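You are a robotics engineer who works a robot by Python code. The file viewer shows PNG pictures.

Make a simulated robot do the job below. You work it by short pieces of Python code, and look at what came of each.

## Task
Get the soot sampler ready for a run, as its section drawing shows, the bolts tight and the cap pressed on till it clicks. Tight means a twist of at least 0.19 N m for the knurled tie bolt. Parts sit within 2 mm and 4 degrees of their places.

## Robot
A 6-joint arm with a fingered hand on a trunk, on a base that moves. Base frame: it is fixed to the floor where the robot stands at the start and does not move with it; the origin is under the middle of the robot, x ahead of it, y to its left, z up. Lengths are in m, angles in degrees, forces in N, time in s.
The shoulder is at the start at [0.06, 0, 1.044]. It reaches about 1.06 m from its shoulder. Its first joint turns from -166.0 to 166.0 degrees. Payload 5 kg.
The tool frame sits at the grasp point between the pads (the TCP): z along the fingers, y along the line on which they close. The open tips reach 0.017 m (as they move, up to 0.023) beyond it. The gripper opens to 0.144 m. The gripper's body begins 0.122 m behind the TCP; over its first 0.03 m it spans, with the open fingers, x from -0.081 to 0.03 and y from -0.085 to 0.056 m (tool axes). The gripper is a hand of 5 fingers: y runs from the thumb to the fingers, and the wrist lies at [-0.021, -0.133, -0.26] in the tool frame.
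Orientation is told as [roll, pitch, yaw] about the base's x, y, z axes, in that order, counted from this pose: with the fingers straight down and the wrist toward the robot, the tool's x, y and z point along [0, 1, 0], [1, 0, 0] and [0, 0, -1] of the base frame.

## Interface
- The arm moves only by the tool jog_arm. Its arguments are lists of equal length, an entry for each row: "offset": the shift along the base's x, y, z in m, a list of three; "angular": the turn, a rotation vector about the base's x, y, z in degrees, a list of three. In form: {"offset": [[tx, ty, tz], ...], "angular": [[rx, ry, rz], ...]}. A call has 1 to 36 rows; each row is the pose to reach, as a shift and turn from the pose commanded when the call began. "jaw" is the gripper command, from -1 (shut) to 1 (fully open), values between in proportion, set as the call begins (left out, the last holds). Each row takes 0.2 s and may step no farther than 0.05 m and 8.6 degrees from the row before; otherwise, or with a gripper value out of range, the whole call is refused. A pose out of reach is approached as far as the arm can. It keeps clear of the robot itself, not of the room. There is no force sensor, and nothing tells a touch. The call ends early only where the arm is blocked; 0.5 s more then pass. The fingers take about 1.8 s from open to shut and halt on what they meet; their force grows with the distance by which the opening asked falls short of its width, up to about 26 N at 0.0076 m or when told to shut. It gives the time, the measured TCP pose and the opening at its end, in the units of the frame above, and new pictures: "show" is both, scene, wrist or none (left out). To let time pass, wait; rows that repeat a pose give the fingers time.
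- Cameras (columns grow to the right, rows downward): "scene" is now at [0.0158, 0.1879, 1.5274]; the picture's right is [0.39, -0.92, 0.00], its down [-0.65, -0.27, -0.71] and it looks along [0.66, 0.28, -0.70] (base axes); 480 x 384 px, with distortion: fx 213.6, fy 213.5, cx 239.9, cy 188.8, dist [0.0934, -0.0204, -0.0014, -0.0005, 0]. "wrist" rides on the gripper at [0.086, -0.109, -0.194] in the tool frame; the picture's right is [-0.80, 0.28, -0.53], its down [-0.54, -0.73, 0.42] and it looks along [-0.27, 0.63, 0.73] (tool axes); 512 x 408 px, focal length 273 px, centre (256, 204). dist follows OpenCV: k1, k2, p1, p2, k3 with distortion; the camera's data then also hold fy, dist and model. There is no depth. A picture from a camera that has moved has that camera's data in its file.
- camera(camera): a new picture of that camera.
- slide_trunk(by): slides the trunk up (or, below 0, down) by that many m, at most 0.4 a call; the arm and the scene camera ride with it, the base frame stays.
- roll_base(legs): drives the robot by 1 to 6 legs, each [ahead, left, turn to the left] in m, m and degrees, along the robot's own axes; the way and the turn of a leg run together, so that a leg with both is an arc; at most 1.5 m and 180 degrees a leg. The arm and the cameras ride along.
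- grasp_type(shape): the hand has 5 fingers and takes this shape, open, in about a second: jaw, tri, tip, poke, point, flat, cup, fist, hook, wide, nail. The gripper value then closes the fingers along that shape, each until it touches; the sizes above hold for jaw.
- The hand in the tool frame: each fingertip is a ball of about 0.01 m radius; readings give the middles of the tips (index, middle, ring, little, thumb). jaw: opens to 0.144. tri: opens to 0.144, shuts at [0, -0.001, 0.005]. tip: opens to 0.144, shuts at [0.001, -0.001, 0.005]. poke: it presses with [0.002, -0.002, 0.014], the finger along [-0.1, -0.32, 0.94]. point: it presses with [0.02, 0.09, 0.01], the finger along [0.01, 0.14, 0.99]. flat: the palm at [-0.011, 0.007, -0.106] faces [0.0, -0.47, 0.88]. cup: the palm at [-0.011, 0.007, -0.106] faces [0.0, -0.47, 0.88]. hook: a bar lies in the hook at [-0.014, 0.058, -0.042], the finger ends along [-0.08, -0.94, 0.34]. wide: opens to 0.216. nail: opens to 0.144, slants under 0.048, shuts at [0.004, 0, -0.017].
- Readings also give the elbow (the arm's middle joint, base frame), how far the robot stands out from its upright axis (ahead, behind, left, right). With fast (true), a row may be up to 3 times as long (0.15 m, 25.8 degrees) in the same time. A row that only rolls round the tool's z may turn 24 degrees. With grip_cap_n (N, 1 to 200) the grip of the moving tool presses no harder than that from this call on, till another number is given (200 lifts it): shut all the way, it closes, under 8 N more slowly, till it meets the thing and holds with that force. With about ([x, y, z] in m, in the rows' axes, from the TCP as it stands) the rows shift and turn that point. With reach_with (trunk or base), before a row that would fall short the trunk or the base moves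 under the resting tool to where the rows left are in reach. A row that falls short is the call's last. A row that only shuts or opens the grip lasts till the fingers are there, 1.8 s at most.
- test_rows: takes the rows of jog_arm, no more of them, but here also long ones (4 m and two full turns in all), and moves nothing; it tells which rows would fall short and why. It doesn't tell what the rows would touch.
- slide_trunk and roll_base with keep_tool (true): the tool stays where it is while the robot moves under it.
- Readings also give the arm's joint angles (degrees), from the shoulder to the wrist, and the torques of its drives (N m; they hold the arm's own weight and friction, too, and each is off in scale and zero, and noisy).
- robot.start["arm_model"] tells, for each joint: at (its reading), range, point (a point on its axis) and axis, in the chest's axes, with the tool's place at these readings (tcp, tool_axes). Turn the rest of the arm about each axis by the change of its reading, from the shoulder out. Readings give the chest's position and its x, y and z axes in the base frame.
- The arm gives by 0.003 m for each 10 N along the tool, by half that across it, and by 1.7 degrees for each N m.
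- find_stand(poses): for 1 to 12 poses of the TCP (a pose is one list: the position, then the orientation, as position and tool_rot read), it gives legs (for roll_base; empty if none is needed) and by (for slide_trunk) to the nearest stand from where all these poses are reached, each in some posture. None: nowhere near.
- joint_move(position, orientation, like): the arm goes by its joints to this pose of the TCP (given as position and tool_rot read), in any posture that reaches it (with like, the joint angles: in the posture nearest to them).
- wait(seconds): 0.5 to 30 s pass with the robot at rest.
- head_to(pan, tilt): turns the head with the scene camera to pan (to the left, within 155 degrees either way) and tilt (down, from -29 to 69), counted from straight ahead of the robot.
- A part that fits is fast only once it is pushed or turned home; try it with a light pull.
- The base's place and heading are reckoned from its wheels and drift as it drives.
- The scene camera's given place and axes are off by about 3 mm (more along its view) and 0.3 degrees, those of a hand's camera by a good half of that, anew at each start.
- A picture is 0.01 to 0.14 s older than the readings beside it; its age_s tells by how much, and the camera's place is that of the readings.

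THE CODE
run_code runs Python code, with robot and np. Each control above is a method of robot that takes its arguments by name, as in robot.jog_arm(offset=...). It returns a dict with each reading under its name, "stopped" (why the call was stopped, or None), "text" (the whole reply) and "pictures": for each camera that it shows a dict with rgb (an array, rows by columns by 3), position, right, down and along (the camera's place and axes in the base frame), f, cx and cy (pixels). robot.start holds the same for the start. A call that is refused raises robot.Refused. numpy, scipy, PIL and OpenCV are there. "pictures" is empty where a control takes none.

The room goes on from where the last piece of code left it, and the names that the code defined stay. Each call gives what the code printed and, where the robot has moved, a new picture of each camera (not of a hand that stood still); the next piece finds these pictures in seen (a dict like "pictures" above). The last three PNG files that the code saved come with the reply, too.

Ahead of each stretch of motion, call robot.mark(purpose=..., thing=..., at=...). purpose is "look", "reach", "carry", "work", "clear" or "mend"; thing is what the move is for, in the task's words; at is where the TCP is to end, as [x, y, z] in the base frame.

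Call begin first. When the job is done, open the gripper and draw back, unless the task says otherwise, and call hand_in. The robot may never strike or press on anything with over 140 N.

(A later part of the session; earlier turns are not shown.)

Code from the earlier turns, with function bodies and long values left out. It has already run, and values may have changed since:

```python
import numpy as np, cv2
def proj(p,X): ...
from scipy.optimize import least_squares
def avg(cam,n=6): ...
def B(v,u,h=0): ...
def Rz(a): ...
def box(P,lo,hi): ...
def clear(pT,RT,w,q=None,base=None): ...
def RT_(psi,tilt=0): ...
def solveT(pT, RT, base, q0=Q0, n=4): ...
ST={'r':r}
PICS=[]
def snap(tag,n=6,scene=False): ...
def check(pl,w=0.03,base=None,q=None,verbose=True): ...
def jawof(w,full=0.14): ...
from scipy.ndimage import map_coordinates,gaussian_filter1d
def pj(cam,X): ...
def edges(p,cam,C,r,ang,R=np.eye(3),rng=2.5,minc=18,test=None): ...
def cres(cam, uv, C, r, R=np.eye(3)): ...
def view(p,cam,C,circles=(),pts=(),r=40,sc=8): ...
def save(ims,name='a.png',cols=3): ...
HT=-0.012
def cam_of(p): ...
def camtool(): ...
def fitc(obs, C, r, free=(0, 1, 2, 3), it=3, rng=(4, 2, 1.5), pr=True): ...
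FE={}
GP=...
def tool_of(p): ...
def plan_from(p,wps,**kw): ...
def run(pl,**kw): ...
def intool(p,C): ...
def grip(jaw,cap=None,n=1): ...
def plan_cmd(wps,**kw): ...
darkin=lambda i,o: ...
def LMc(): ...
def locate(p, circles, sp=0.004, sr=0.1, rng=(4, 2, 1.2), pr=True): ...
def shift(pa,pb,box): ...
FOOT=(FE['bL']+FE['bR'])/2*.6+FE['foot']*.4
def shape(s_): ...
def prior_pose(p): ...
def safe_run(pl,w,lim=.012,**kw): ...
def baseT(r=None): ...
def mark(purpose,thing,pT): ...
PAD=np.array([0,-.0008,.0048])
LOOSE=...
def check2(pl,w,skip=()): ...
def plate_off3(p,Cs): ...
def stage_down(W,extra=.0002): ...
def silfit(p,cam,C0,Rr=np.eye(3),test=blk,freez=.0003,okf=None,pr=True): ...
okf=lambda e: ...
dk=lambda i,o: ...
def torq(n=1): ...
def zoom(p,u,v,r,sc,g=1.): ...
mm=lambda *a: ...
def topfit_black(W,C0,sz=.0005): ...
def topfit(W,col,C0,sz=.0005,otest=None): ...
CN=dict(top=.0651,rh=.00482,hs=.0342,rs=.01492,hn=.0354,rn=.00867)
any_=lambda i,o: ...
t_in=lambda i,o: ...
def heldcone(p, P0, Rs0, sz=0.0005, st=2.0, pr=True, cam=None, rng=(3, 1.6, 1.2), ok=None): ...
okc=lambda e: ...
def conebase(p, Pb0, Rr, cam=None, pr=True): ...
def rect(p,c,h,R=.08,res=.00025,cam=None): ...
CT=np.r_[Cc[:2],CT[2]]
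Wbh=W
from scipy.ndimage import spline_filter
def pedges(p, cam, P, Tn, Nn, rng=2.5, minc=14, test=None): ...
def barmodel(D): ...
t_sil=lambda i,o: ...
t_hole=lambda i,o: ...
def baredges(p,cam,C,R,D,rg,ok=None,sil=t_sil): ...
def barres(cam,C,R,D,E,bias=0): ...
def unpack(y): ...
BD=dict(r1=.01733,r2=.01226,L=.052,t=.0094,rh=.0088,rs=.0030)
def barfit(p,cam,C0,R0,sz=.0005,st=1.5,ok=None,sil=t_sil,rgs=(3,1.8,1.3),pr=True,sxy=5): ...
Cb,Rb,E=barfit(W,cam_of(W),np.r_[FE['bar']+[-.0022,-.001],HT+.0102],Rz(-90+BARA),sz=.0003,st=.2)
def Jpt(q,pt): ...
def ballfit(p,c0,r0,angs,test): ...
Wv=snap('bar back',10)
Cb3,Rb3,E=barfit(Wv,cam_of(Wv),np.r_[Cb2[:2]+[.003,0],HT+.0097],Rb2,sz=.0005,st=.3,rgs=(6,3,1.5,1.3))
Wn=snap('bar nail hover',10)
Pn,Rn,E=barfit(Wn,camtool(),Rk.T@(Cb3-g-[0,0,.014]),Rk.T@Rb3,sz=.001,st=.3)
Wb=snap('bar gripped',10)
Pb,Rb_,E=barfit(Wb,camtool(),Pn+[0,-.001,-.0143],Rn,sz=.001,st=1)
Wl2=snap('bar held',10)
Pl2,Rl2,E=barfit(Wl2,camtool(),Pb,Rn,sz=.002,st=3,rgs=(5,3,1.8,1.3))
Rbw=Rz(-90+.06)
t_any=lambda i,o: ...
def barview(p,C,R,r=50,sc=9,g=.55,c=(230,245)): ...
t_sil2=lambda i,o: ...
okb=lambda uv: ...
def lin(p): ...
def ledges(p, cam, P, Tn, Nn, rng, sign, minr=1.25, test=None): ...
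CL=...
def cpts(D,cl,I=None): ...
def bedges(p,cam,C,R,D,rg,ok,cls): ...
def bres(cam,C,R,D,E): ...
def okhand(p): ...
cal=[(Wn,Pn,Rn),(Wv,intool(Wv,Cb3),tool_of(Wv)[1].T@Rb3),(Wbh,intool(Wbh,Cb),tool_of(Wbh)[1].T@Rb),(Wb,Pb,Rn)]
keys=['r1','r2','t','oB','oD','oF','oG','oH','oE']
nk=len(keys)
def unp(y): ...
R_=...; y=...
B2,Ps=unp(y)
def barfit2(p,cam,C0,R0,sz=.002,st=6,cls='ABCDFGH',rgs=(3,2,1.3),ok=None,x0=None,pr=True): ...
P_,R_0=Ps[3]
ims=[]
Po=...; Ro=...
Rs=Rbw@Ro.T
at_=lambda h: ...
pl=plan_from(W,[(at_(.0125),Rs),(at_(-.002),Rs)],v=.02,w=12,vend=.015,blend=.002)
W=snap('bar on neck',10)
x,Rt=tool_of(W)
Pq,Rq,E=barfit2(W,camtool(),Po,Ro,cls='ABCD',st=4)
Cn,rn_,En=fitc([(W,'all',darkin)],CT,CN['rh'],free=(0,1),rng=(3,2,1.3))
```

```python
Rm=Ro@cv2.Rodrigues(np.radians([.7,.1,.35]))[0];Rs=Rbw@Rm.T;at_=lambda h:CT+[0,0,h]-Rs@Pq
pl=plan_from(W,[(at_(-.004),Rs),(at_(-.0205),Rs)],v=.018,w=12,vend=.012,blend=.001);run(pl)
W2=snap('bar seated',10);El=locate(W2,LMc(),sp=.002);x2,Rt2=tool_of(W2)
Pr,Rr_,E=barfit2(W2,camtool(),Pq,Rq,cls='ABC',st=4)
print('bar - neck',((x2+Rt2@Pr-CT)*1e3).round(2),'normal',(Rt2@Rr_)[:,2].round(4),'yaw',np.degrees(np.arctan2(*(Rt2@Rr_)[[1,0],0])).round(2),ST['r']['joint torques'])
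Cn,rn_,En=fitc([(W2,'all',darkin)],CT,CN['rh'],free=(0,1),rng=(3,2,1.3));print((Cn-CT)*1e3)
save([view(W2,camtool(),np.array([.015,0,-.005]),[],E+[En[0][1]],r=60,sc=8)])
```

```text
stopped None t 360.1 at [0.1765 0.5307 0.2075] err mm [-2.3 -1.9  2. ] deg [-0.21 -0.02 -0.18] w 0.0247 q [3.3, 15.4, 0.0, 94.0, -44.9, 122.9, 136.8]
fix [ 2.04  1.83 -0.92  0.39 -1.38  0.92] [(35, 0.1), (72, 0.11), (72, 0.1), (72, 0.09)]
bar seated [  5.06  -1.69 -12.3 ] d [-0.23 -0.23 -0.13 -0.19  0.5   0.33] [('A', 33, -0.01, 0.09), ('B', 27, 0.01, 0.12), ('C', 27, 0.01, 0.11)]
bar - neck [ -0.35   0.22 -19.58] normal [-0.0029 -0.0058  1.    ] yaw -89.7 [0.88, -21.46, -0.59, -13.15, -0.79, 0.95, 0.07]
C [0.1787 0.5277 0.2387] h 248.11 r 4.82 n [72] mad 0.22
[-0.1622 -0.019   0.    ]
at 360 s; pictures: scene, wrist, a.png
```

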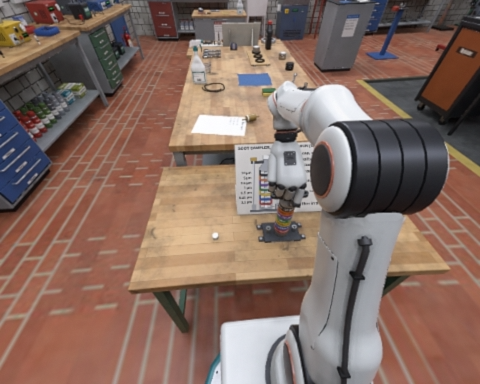

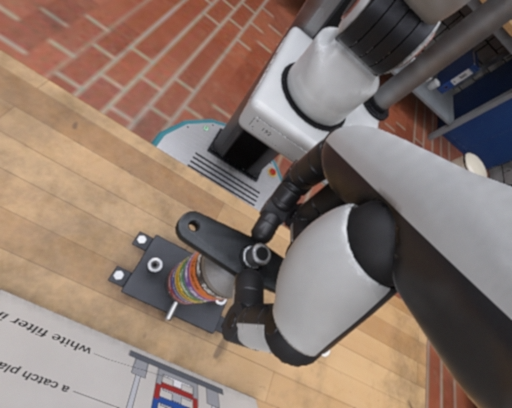

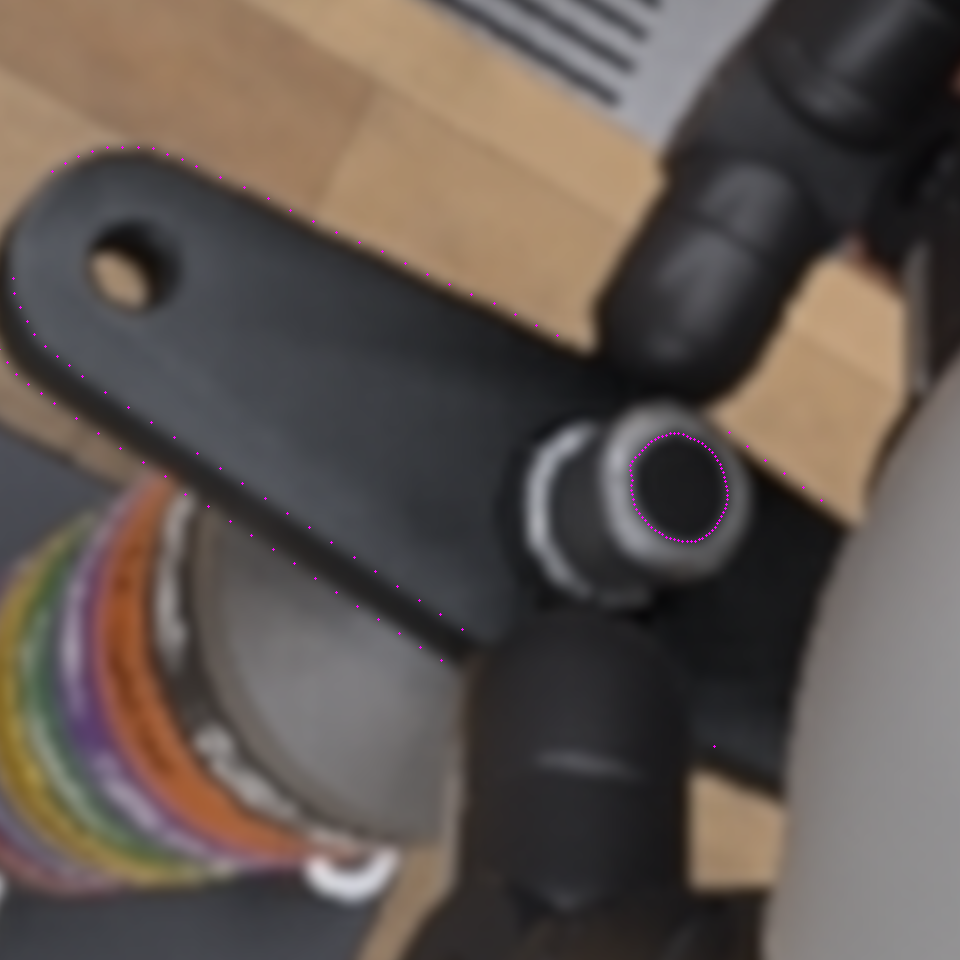

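```python
print(robot.start['arm_model'].keys() if isinstance(robot.start['arm_model'],dict) else '',[ (j.get('range')) for j in (robot.start['arm_model'].get('joints',[]) if isinstance(robot.start['arm_model'],dict) else robot.start['arm_model'])])
b0=baseT();print(b0)
def opt2(nm,pt,psis,dz,w=.04):
    b=(b0[0],b0[1],b0[2],b0[3]+dz);L=[];s0=ST['shape'];ST['shape']='tip'
    for psi in psis:
        R=RT_(psi);pT=np.array(pt)-R@PAD;q,e=solveT(pT,R,b,np.array([0,20,0,90,-55,100,90.]),3);c=clear(pT,R,w,q,b);c.pop(nm,0);k=min(c,key=c.get)
        L.append('%d:%s q2 %.0f e%.0f/%.0f/%.0f/%.0f %s %.0f'%(psi,'!' if e>.05 else '',q[1],q[3],q[4],q[5],q[6],k,c[k]*1e3))
    ST['shape']=s0;print(nm,pt,dz,' | '.join(L))
for dz in(0,.1):
    opt2('bolt1',(.3775,.1618,.21),[-45,-60,-80,-100,-120],dz);opt2('bolt2',(.377,.09,.21),[-45,-60,-80,-100,-120],dz);opt2('bolt2',(.377,.09,.28),[-45,-60,-80,-100],dz)
    opt2('L',(.18,.58,.44),[-30,-50,-70,-100,-120],dz);opt2('R',(.18,.477,.44),[-30,-50,-70,-100,-120,-140],dz)
    opt2('L',(.18,.58,.23),[-10,-30,-120,-180,-220,-240],dz);opt2('R',(.18,.477,.23),[-10,-30,-120,-180,-220,-240],dz)
```

```text
dict_keys(['at', 'range', 'point', 'axis', 'slides', 'tcp', 'tool_axes']) []
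(np.float64(-0.3186640463532509), np.float64(0.5801061982610781), np.float64(0.906475366821125), np.float64(0.2503000000000001))
bolt1 (0.3775, 0.1618, 0.21) 0 -45: q2 32 e71/-24/48/6 bolt2 28 | -60: q2 33 e69/-39/55/28 bolt2 21 | -80: q2 38 e61/-54/72/45 bolt2 16 | -100: q2 48 e46/-65/94/52 bolt2 15 | -120:! q2 67 e12/-83/128/43 bolt2 21
bolt2 (0.377, 0.09, 0.21) 0 -45: q2 40 e58/-20/52/-4 bolt1 29 | -60: q2 41 e57/-35/58/18 bolt1 23 | -80: q2 46 e48/-51/74/36 bolt1 17 | -100: q2 61 e22/-66/101/39 bolt1 16 | -120:! q2 67 e12/-77/116/47 bolt1 21
bolt2 (0.377, 0.09, 0.28) 0 -45: q2 41 e47/-23/65/-9 bolt1 64 | -60: q2 42 e46/-36/70/10 bolt1 60 | -80: q2 49 e33/-53/87/25 bolt1 57 | -100:! q2 62 e12/-70/109/30 bolt1 57
L (0.18, 0.58, 0.44) 0 -30: q2 -19 e100/-48/84/16 board 272 | -50: q2 -14 e96/-64/99/34 board 277 | -70: q2 -8 e89/-76/117/44 board 285 | -100: q2 4 e77/-97/149/45 board 289 | -120:! q2 6 e74/-105/164/49 board 282
R (0.18, 0.477, 0.44) 0 -30: q2 -19 e100/-35/77/0 board 272 | -50: q2 -16 e97/-53/88/23 board 277 | -70: q2 -10 e92/-68/104/38 board 285 | -100: q2 1 e81/-87/133/47 board 289 | -120: q2 8 e72/-106/161/39 board 282 | -140:! q2 8 e73/-103/164/54 board 276
L (0.18, 0.58, 0.23) 0 -10: q2 -22 e131/-21/40/7 board 159 | -30: q2 -20 e129/-46/52/43 board 163 | -120: q2 10 e99/-67/121/95 board 173 | -180: q2 21 e84/-57/146/124 board 161 | -220: q2 19 e87/-29/133/164 board 167 | -240:! q2 19 e88/-20/131/172 board 172
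R (0.18, 0.477, 0.23) 0 -10: q2 -19 e129/-1/39/-24 board 159 | -30: q2 -19 e129/-31/43/21 board 163 | -120: q2 8 e102/-67/113/90 board 173 | -180: q2 22 e83/-64/146/113 board 161 | -220: q2 23 e82/-41/141/148 board 167 | -240: q2 20 e86/-25/130/171 board 172
bolt1 (0.3775, 0.1618, 0.21) 0.1 -45: q2 36 e79/-24/34/14 bolt2 28 | -60: q2 37 e77/-42/43/39 bolt2 21 | -80: q2 42 e70/-55/60/58 bolt2 16 | -100: q2 49 e57/-62/82/65 bolt2 15 | -120: q2 63 e33/-72/109/64 bolt2 21
bolt2 (0.377, 0.09, 0.21) 0.1 -45: q2 43 e67/-18/38/2 bolt1 29 | -60: q2 44 e66/-36/45/28 bolt1 23 | -80: q2 49 e58/-51/61/49 bolt1 17 | -100: q2 58 e42/-61/84/56 bolt1 16 | -120:! q2 75 e12/-74/112/53 bolt1 21
bolt2 (0.377, 0.09, 0.28) 0.1 -45: q2 41 e62/-19/48/-2 bolt1 64 | -60: q2 42 e60/-35/54/21 bolt1 60 | -80: q2 46 e52/-51/70/40 bolt1 57 | -100: q2 58 e32/-64/94/46 bolt1 57
L (0.18, 0.58, 0.44) 0.1 -30: q2 -22 e116/-45/69/28 board 272 | -50: q2 -17 e111/-59/84/48 board 277 | -70: q2 -10 e105/-69/101/60 board 285 | -100: q2 2 e94/-78/127/70 board 289 | -120: q2 8 e86/-85/145/72 board 282
R (0.18, 0.477, 0.44) 0.1 -30: q2 -22 e115/-31/61/9 board 272 | -50: q2 -18 e113/-50/73/36 board 277 | -70: q2 -12 e108/-63/89/52 board 285 | -100: q2 -1 e97/-74/115/66 board 289 | -120: q2 6 e89/-81/133/71 board 282 | -140: q2 13 e80/-90/153/70 board 276
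L (0.18, 0.58, 0.23) 0.1 -10: q2 -15 e140/-25/22/21 board 159 | -30: q2 -12 e138/-55/37/64 board 163 | -120: q2 16 e106/-58/104/110 board 173 | -180: q2 26 e92/-42/123/139 board 161 | -220: q2 24 e95/-19/114/171 board 167 | -240:! q2 24 e97/-9/114/172 board 172
R (0.18, 0.477, 0.23) 0.1 -10: q2 -12 e138/11/21/-28 board 159 | -30: q2 -12 e138/-40/25/41 board 163 | -120: q2 14 e109/-60/97/105 board 173 | -180: q2 27 e90/-48/123/130 board 161 | -220: q2 27 e90/-28/121/159 board 167 | -240:! q2 26 e92/-16/115/172 board 172
at 360 s; pictures: none, as the robot has not moved
```

```python
mark('clear','clamp bar',x2+[0,-.01,.05]);grip(jawof(.043))
pl=plan_from(W2,[(x2+[0,0,.028],None),(x2+[0,-.012,.052],RT_(-170))],v=.1,w=30,blend=.015);safe_run(pl,.043)
Wh=snap('bar after',10);El=locate(Wh,LMc(),sp=.003);cam=cam_of(Wh);Wbar=Wh
BARC,BARR,E=barfit2(Wh,cam,CT+[0,0,-.0196],Rbw,cls='ABCDG',st=1,sz=.0003)
print('bar - foot',((BARC[:2]-FOOT)*1e3).round(2),'normal',BARR[:,2].round(4),'yaw',np.degrees(np.arctan2(*BARR[[1,0],0])).round(2))
HL=BARC-BARR[:,0]*.052;HR=BARC+BARR[:,0]*.052;print('holes - bosses',(HL[:2]-FE['bL'])*1e3,(HR[:2]-FE['bR'])*1e3)
save([view(Wh,cam,BARC,[(HL,.0035),(HR,.0035)],E,r=65,sc=8)])
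```

```text
grip None 361.8 0.0435 [0.0014, 0.0325, -0.016] [-0.0135, -0.0051, -0.0675] [0.0023, -0.0348, -0.0181]
rows 5 ikerr 0.00 maxdq 11 q_end [  3.  20.   0.  83. -70. 150. 106.] elbow max 93 q6 min 126 q7 106..135 {}
stopped None t 363.9 at [0.1769 0.5173 0.2592] err mm [-1.8 -3.3  0.7] deg [ 0.08 -0.1  -0.37] w 0.0435 q [3.1, 19.6, 0.0, 83.3, -68.7, 149.2, 106.2]
fix [ 0.8   2.16 -2.2  -0.06 -1.13  2.27] [(72, 0.11), (72, 0.17), (72, 0.09), (72, 0.12), (72, 0.11), (72, 0.08)]
bar after [178.65 527.93 219.07] d [-0.17 -0.26  0.01  0.2   0.01  0.02] [('A', 43, -0.0, 0.16), ('B', 29, -0.02, 0.09), ('C', 30, 0.04, 0.11), ('D', 3, -0.28, 0.35), ('G', 6, -0.11, 0.47)]
bar - foot [-1.15 -0.28] normal [-0.0034 -0.0002  1.    ] yaw -89.92
holes - bosses [-1.3759 -0.0957] [-1.3899 -0.753 ]
at 364 s; pictures: scene, wrist, a.png
```

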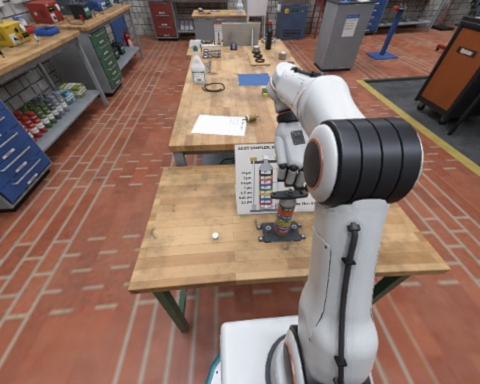

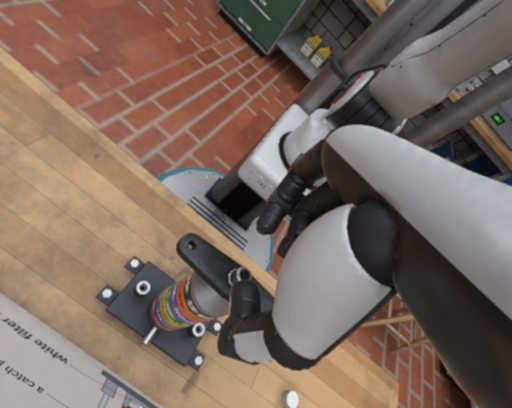

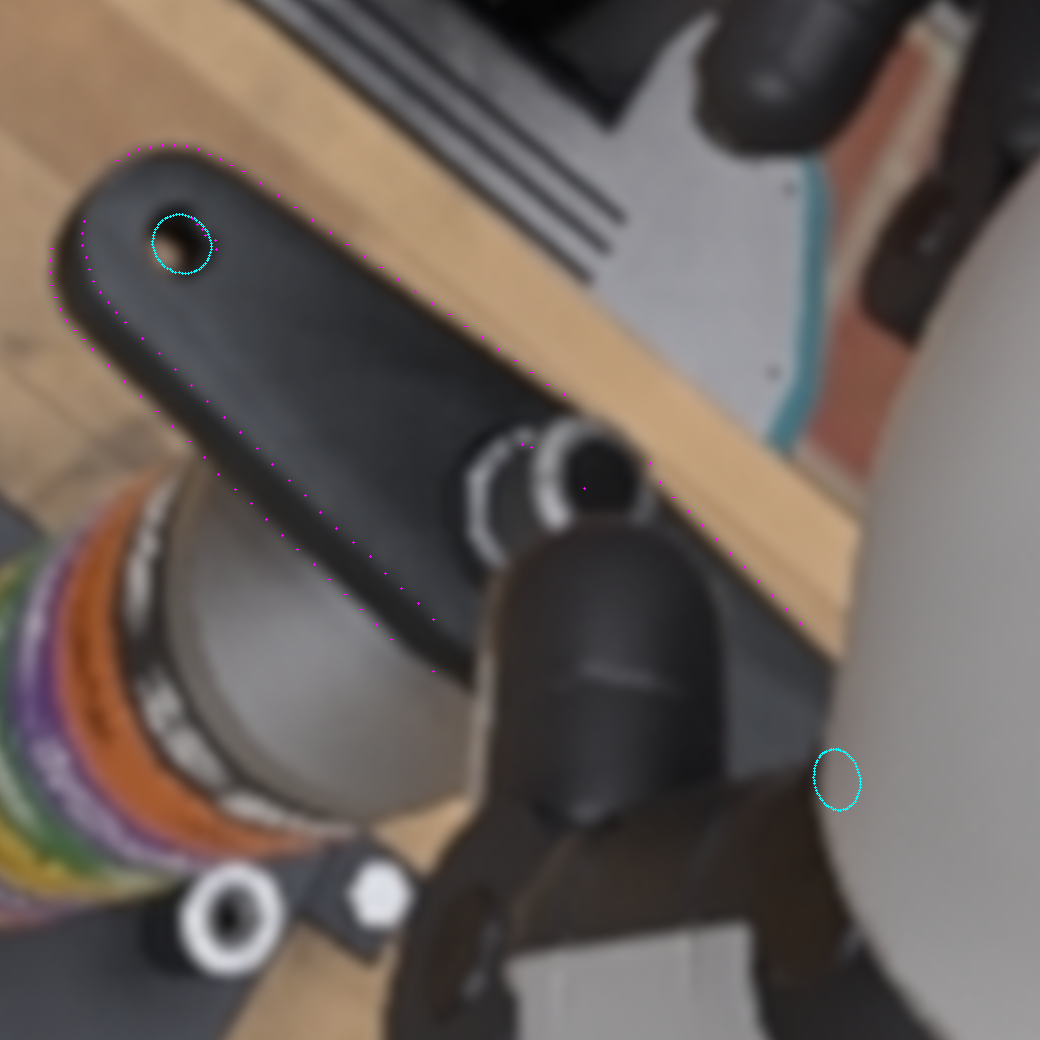

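```python
stack0=LOOSE['stack'];LOOSE['bar']=lambda P:box(P,(BARC[0]-.017,BARC[1]-.064,.2087),(BARC[0]+.017,BARC[1]+.064,.2193))
Rk=RT_(-55);K1=np.r_[FE['k1'],HT+GP['h_knob']];gk=K1-[0,0,.005]-Rk@PAD
via=[(np.array([.22,.33,.30]),RT_(-115)),(gk+[-.01,0,.065],Rk)]
s0=ST['shape'];ST['shape']='tip'
pl=plan_from(Wh,via+[(gk+[0,0,.03],Rk)],v=.22,w=50,blend=.05);d=check2(pl,.045);d2=check2((0,[pl[0]]+pl[1][:4]),.14);e,wo,q=check(pl,.045)
ST['shape']=s0
assert e<.05 and min(wo.values())>.012 and min(d,d2)>.008
mark('reach','tie bolt',gk);shape('tip');run(pl,jaw=jawof(.042),grip_cap_n=26)
W=snap('bolt hover',10,scene=True);prior_pose(W);Wkh=W
save([view(W,cam_of(W),K1-[0,0,.06],[(K1,GP['r_knob']),(np.r_[FE['k1'],HT+.044],.003)],r=100,sc=5)])
```

```text
loose {'stack': 0.018, 'bar': 0.026}
loose {}
rows 16 ikerr 0.00 maxdq 11 q_end [ 32.  32.   0.  67. -34.  56.  18.] elbow max 85 q6 min 56 q7 16..103 {'bolt1': 0.017, 'bolt2': 0.03}
shape tip None 364.8 [[-0.0006, 0.0786, 0.0049], [-0.0135, -0.0051, -0.0675], [-0.035, -0.0105, -0.0793], [-0.0521, -0.011, -0.0876], [0.0004, -0.0818, 0.0032]]
Traceback (most recent call last):
  File "code171", line 8, in <module>
    mark('reach','tie bolt',gk);shape('tip');run(pl,jaw=jawof(.042),grip_cap_n=26)
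                                             ~~~^^^^^^^^^^^^^^^^^^^^^^^^^^^^^^^^^^
  File "code25", line 7, in run
    r=robot.jog_arm(offset=o,angular=a,**kw);ST['r']=r
Refused: row 3 steps farther than a row can; nothing moved
at 365 s; pictures: scene, wrist
```

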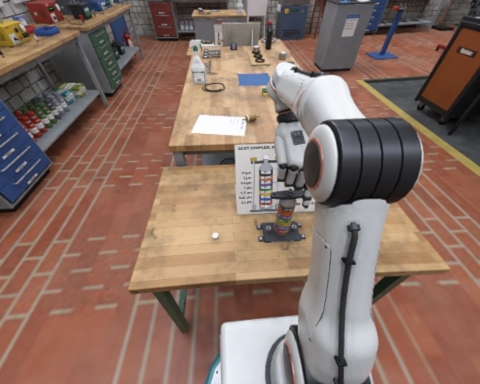

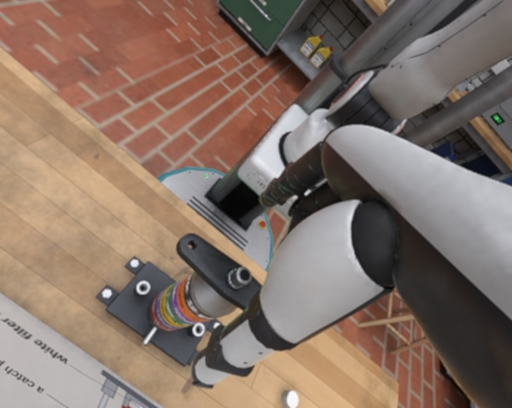

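```python
pl=plan_from(Wh,via+[(gk+[0,0,.03],Rk)],v=.22,w=41,blend=.05);safe_run(pl,.045,jaw=jawof(.042),grip_cap_n=26)
W=snap('bolt hover',10,scene=True);prior_pose(W);Wkh=W
save([view(W,cam_of(W),K1-[0,0,.06],[(K1,GP['r_knob']),(np.r_[FE['k1'],HT+.044],.003)],r=100,sc=5)])
```

```text
rows 19 ikerr 0.00 maxdq 9 q_end [ 32.  32.   0.  67. -34.  56.  18.] elbow max 85 q6 min 56 q7 16..104 {'bolt1': 0.017, 'bolt2': 0.03}
stopped None t 369.6 at [0.3776 0.1608 0.2459] err mm [-0.3 -0.3  1.4] deg [ 0.14 -0.    0.27] w 0.0421 q [31.7, 31.7, 0.0, 67.2, -34.2, 56.2, 17.7]
at 370 s; pictures: scene, wrist, a.png
```

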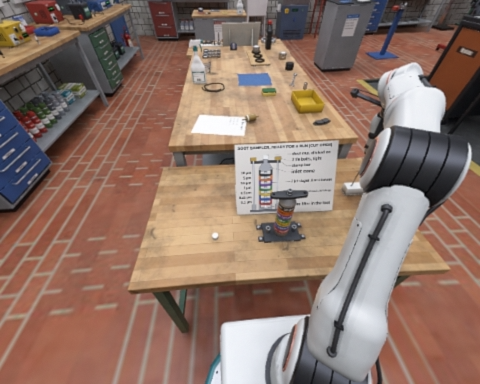

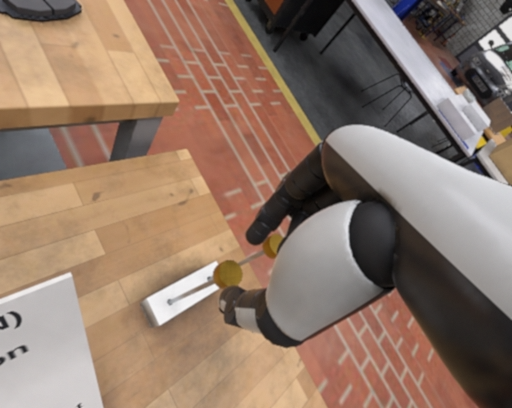

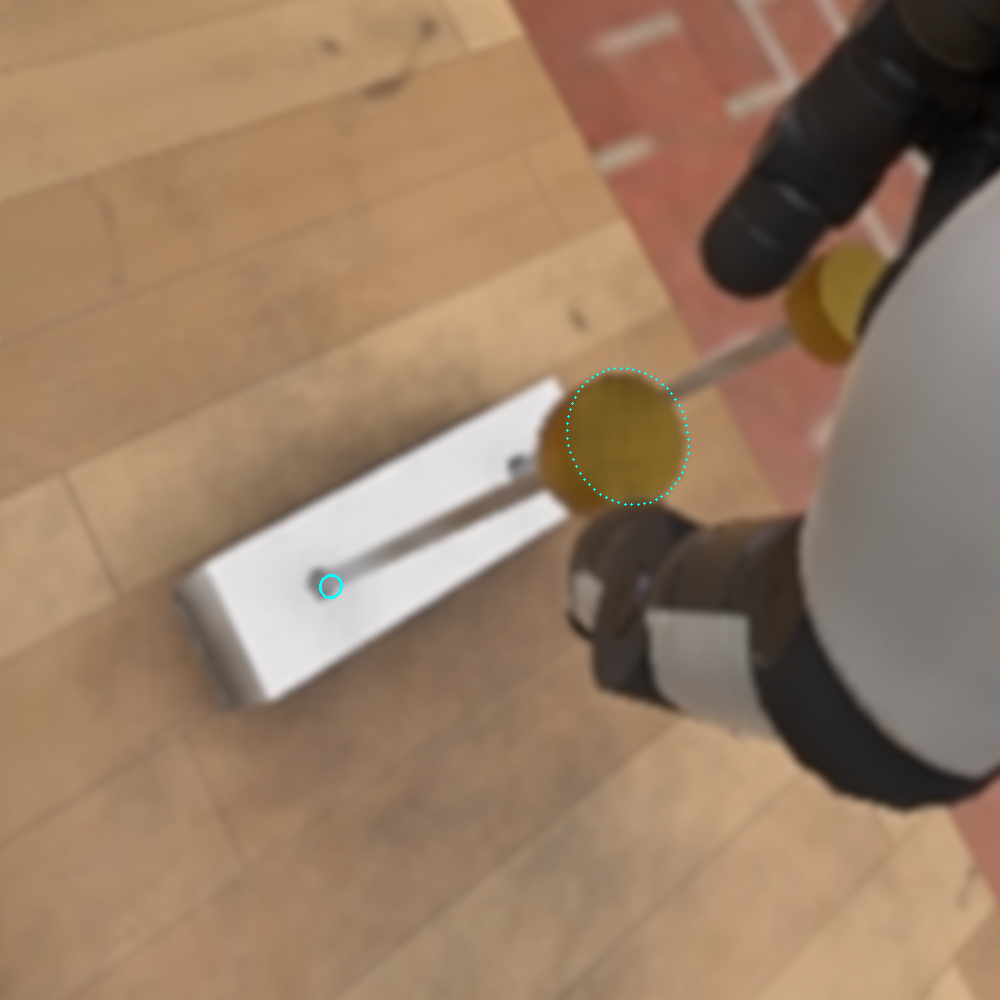

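```python
br=lambda c:(c[1]+8)/(c[2]+8)
t_br=lambda i,o:br(i)>br(o)+.35
t_top=lambda i,o:i[1]/(i[0]+5)>o[1]/(o[0]+5)+.04 and br(i)>1.6
def knobfit(p,cam,C0,Rr=np.eye(3),sz=.001,ok=lambda e:e,rng=(3,1.6,1.2),pr=True,hk=.0133):
    x=np.zeros(3);r_=GP['r_knob']
    for k in range(3):
        C=C0+Rr@x*1e-3;d=Rr.T@(cam[0]-C);a0=np.arctan2(d[1],d[0]);A=lambda a,b:a0+np.radians(np.arange(a,b,4.))
        E=[(ok(edges(p,cam,C,r_,A(85,276),Rr,rng=rng[k],minc=10,test=t_br)),0,r_,1),(ok(edges(p,cam,C,r_-.0005,A(-70,71),Rr,rng=min(rng[k],2),minc=8,test=t_top)),0,r_-.0005,.6),(ok(edges(p,cam,C-Rr[:,2]*hk,r_,A(-80,81),Rr,rng=rng[k],minc=10,test=t_br)),hk,r_,.8)]
        sg=[.8,.35,.3][k];rob=lambda e:np.sign(e)*np.sqrt(2*np.log1p(e*e/2))
        def f(x,raw=False):
            C=C0+Rr@x*1e-3;L=[cres(cam,e,C-Rr[:,2]*h,r1,Rr) if len(e) else np.zeros(0) for e,h,r1,w in E]
            return L if raw else np.concatenate([rob(l/sg)*e[3]*.45 for l,e in zip(L,E)]+[[x[2]/(sz*1e3)]])
        x=least_squares(f,x).x
    if pr: print(p['tag'],'knob',((C0+Rr@x*1e-3)*1e3).round(2),'d',x.round(2),[(len(l),round(float(np.median(l)),2),round(float(l.std()),2)) for l in f(x,True) if len(l)])
    return C0+Rr@x*1e-3,[e[0] for e in E if len(e[0])]
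Kc,E=knobfit(W,cam_of(W),K1,sz=.0004);im0=view(W,cam_of(W),Kc,[],E,r=40,sc=8)
PK=np.array([.0002,-.0013,.0049])
g=Kc-[0,0,.006]-Rk@PK
pl=plan_from(W,[(g+[0,0,.012],Rk),(g,Rk)],v=.06);run(pl,jaw=jawof(.034))
Rs0=Rk.T;P0=Rk.T@(Kc-g);Wa=snap('bolt at',10);Pa,E=knobfit(Wa,camtool(),P0,Rs0,sz=.0007);print(P0*1e3)
save([im0,view(Wa,camtool(),P0,[],E,r=40,sc=8)])
```

```text
bolt hover knob [377.02 162.45 214.35] d [-0.43  0.69 -0.29] [(47, -0.29, 0.17), (29, -0.25, 0.13), (34, -0.59, 0.24)]
stopped None t 370.9 at [0.3775 0.1616 0.2128] err mm [-0.1  0.4 -0.5] deg [-0.35  0.17  0.18] w 0.0347 q [31.5, 32.4, 0.0, 70.9, -34.9, 51.5, 21.7]
bolt at knob [-1.88  0.81  0.07] d [-0.49 -2.92 -1.17] [(48, -0.22, 0.15), (28, -0.57, 0.23), (41, -0.49, 0.25)]
[ 0.2 -1.3 -1.1]
at 371 s; pictures: scene, wrist, a.png
```

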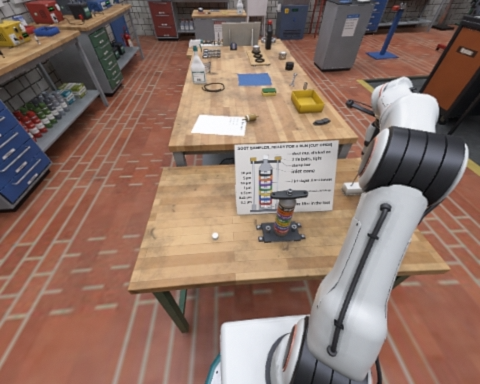

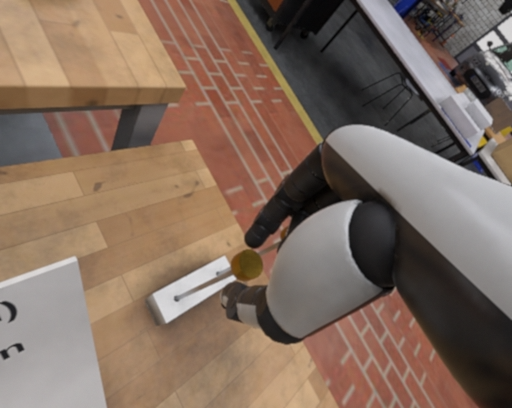

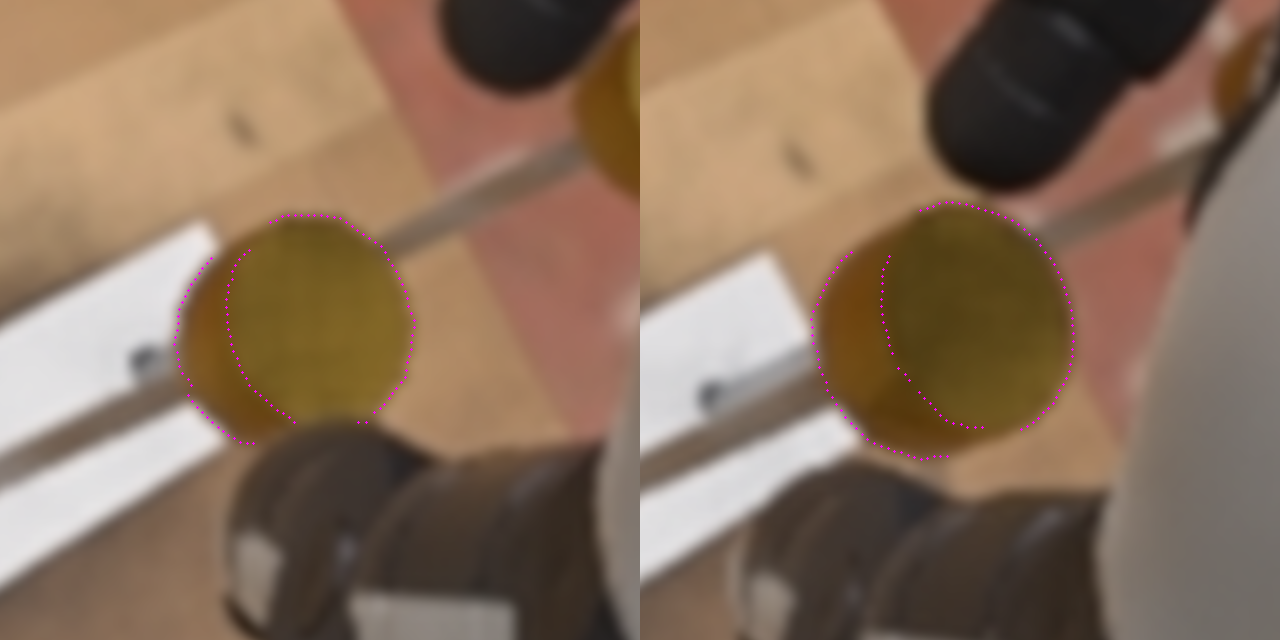

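```python
prior_pose(Wa)
def rectp(p,c,h,R=.05): return rect(p,c,h,R=R,res=.00025)
a=rectp(Wkh,(.379,.14),HT+.044,.07);b=rectp(Wa,(.379,.14),HT+.044,.07)
ga,gb_=[cv2.cvtColor(i,cv2.COLOR_RGB2GRAY).astype(np.float32) for i in(a,b)]
M=np.float32([[1,0,60],[0,1,170]]);cc,M=cv2.findTransformECC(ga[170:390,60:170],gb_,M,cv2.MOTION_TRANSLATION,(3,50,1e-5),None,1);print('holder shift mm (u,v)',-(M[:,2]-[60,170])*.25,cc)
Kw,E=knobfit(Wa,cam_of(Wa),Kc,sz=.0001)
print(Wkh['fix']*1e3,Wa['fix']*1e3)
save([a,b])
```

```text
holder shift mm (u,v) [-0.7792 -0.6279] 0.9974855110436934
bolt at knob [376.55 160.69 214.32] d [-0.47 -1.76 -0.03] [(48, -0.27, 0.14), (28, -0.63, 0.21), (41, -0.68, 0.25)]
[ 0.1831  0.1833 -0.7876  0.      0.      0.    ] [ 0.0363 -0.2087  0.2656  0.      0.      0.    ]
at 371 s; pictures: a.png
```

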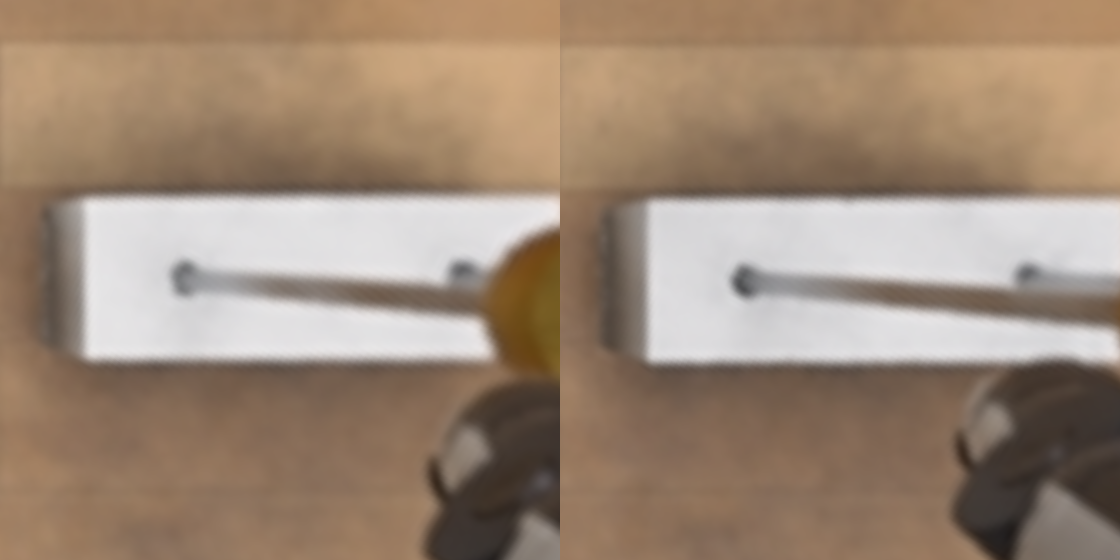

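```python
x,Rt=ST['cmd'];d=Rt@np.array([-.0018,.0017,.0002])
run(((x,Rt),[(x+d*.6,Rt),(x+d,Rt)]));grip(-1,14)
Wb=snap('bolt gripped',10);prior_pose(Wb)
okk=lambda e:e[(e[:,1]<272)&~((e[:,1]<254)&(e[:,0]>240))] if len(e) else e
Pb,E=knobfit(Wb,camtool(),np.array([0,-.0013,-.0009]),Rs0,sz=.0002,ok=okk)
save([view(Wb,camtool(),np.array([0,0,.06]),[],E,r=65,sc=8)])
```

```text
stopped None t 371.6 at [0.3786 0.1599 0.2149] err mm [1.5 1.  1.9] deg [-0.29  0.22  0.23] w 0.0354 q [31.7, 32.5, 0.0, 70.5, -34.7, 51.6, 21.2]
grip None 372.9 0.0199 [0.0013, 0.0174, 0.0063] [-0.0117, -0.0045, -0.0737] [-0.0002, -0.0228, 0.0038]
bolt gripped knob [ 0.88 -2.11 -0.86] d [ 0.25  1.17 -0.04] [(19, -0.27, 0.21), (17, -0.51, 0.24), (19, -0.27, 0.22)]
at 373 s; pictures: scene, wrist, a.png
```

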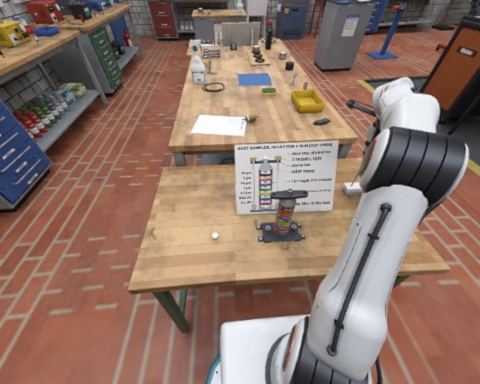

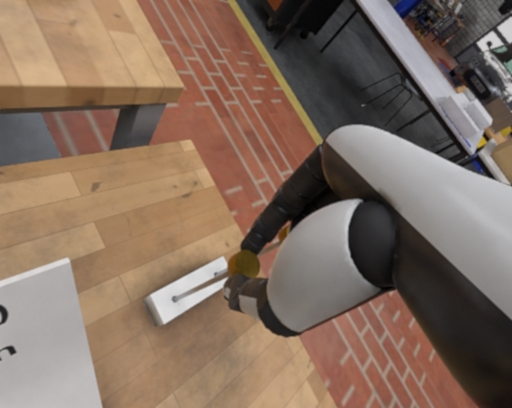

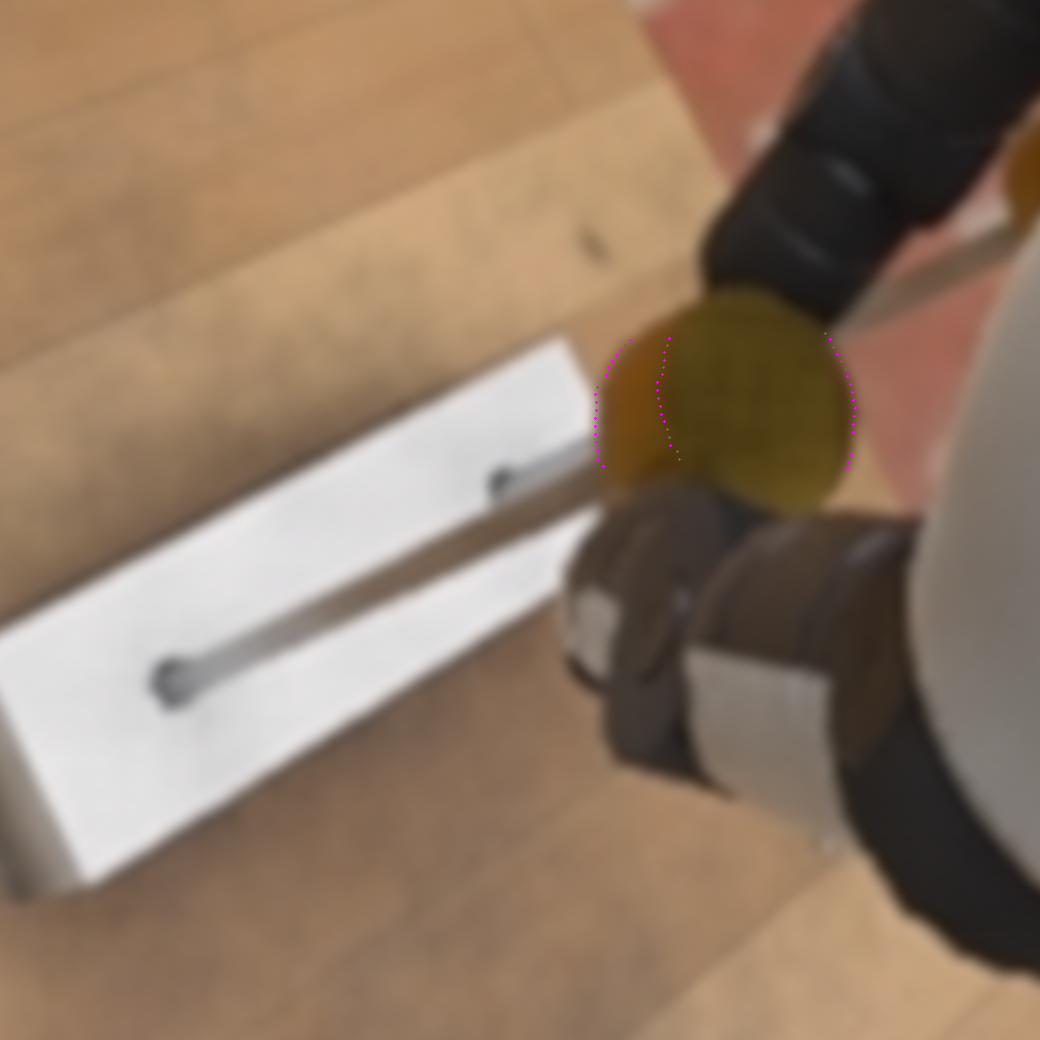

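```python
x,Rt=ST['cmd'];mark('carry','tie bolt',np.r_[FE['bL'],.236])
run(plan_cmd([(x+[.001,.001,.056],Rt)],v=.06))
Wl=snap('bolt lifted',12);prior_pose(Wl);S=avg('scene',8);Sl=S
Pl,E=knobfit(Wl,camtool(),Pb,Rs0,sz=.0002,ok=okk);print(shift(Wb,Wl,(228,250,258,272)),ST['r']['fingertips'])
xk,Rt=tool_of(Wl);uv=proj(S,B(*(xk+[0,0,-.11])))[0] if np.ndim(proj(S,B(*xk)))>1 else proj(S,B(*(xk+[0,0,-.11])))
u0,v0=int(uv[0]),int(uv[1])
save([view(Wl,camtool(),np.array([0,0,.12]),[],E,r=65,sc=7),cv2.resize(S['rgb'][v0-35:v0+35,u0-35:u0+35],(910,910),interpolation=cv2.INTER_CUBIC)])
# the drawing, rectified on the board's plane
def boardrect(p,res=.0004):
    cam=cam_of(p);a=np.arange(.62,.46,-res);s=np.arange(.27,0,-res);U,S_=np.meshgrid(a,s);e=np.array([.15,0,.26])/np.hypot(.15,.26)
    P=np.array([.275,0,-.005])+S_.ravel()[:,None]*e+U.ravel()[:,None]*[0,1,0];uv=pj(cam,P).reshape(*U.shape,2).astype(np.float32);return cv2.remap(p['rgb'],uv[...,0],uv[...,1],cv2.INTER_CUBIC)
pp=[p for p in PICS if p['tag'] in('black after','orange after')]
save([cv2.resize(boardrect(p),None,fx=1.6,fy=1.6,interpolation=cv2.INTER_CUBIC) for p in pp],'b.png')
```

```text
stopped None t 374.6 at [0.3788 0.1593 0.2708] err mm [ 0.7 -0.5  1.8] deg [-0.33  0.13  0.14] w 0.0198 q [31.6, 31.8, 0.0, 63.8, -35.0, 60.0, 15.4]
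bolt lifted knob [ 0.97 -1.27 -0.85] d [ 0.56 -0.64 -0.01] [(16, -0.57, 0.57), (16, -0.05, 0.11), (20, -0.03, 0.23)]
(array([-0.08, -0.35]), 0.982) [[0.0013, 0.0174, 0.0063], [-0.0118, -0.0022, -0.0842], [-0.0343, -0.0059, -0.0932], [-0.0521, -0.0074, -0.1001], [-0.0002, -0.0228, 0.0038]]
at 375 s; pictures: scene, wrist, a.png, b.png
```

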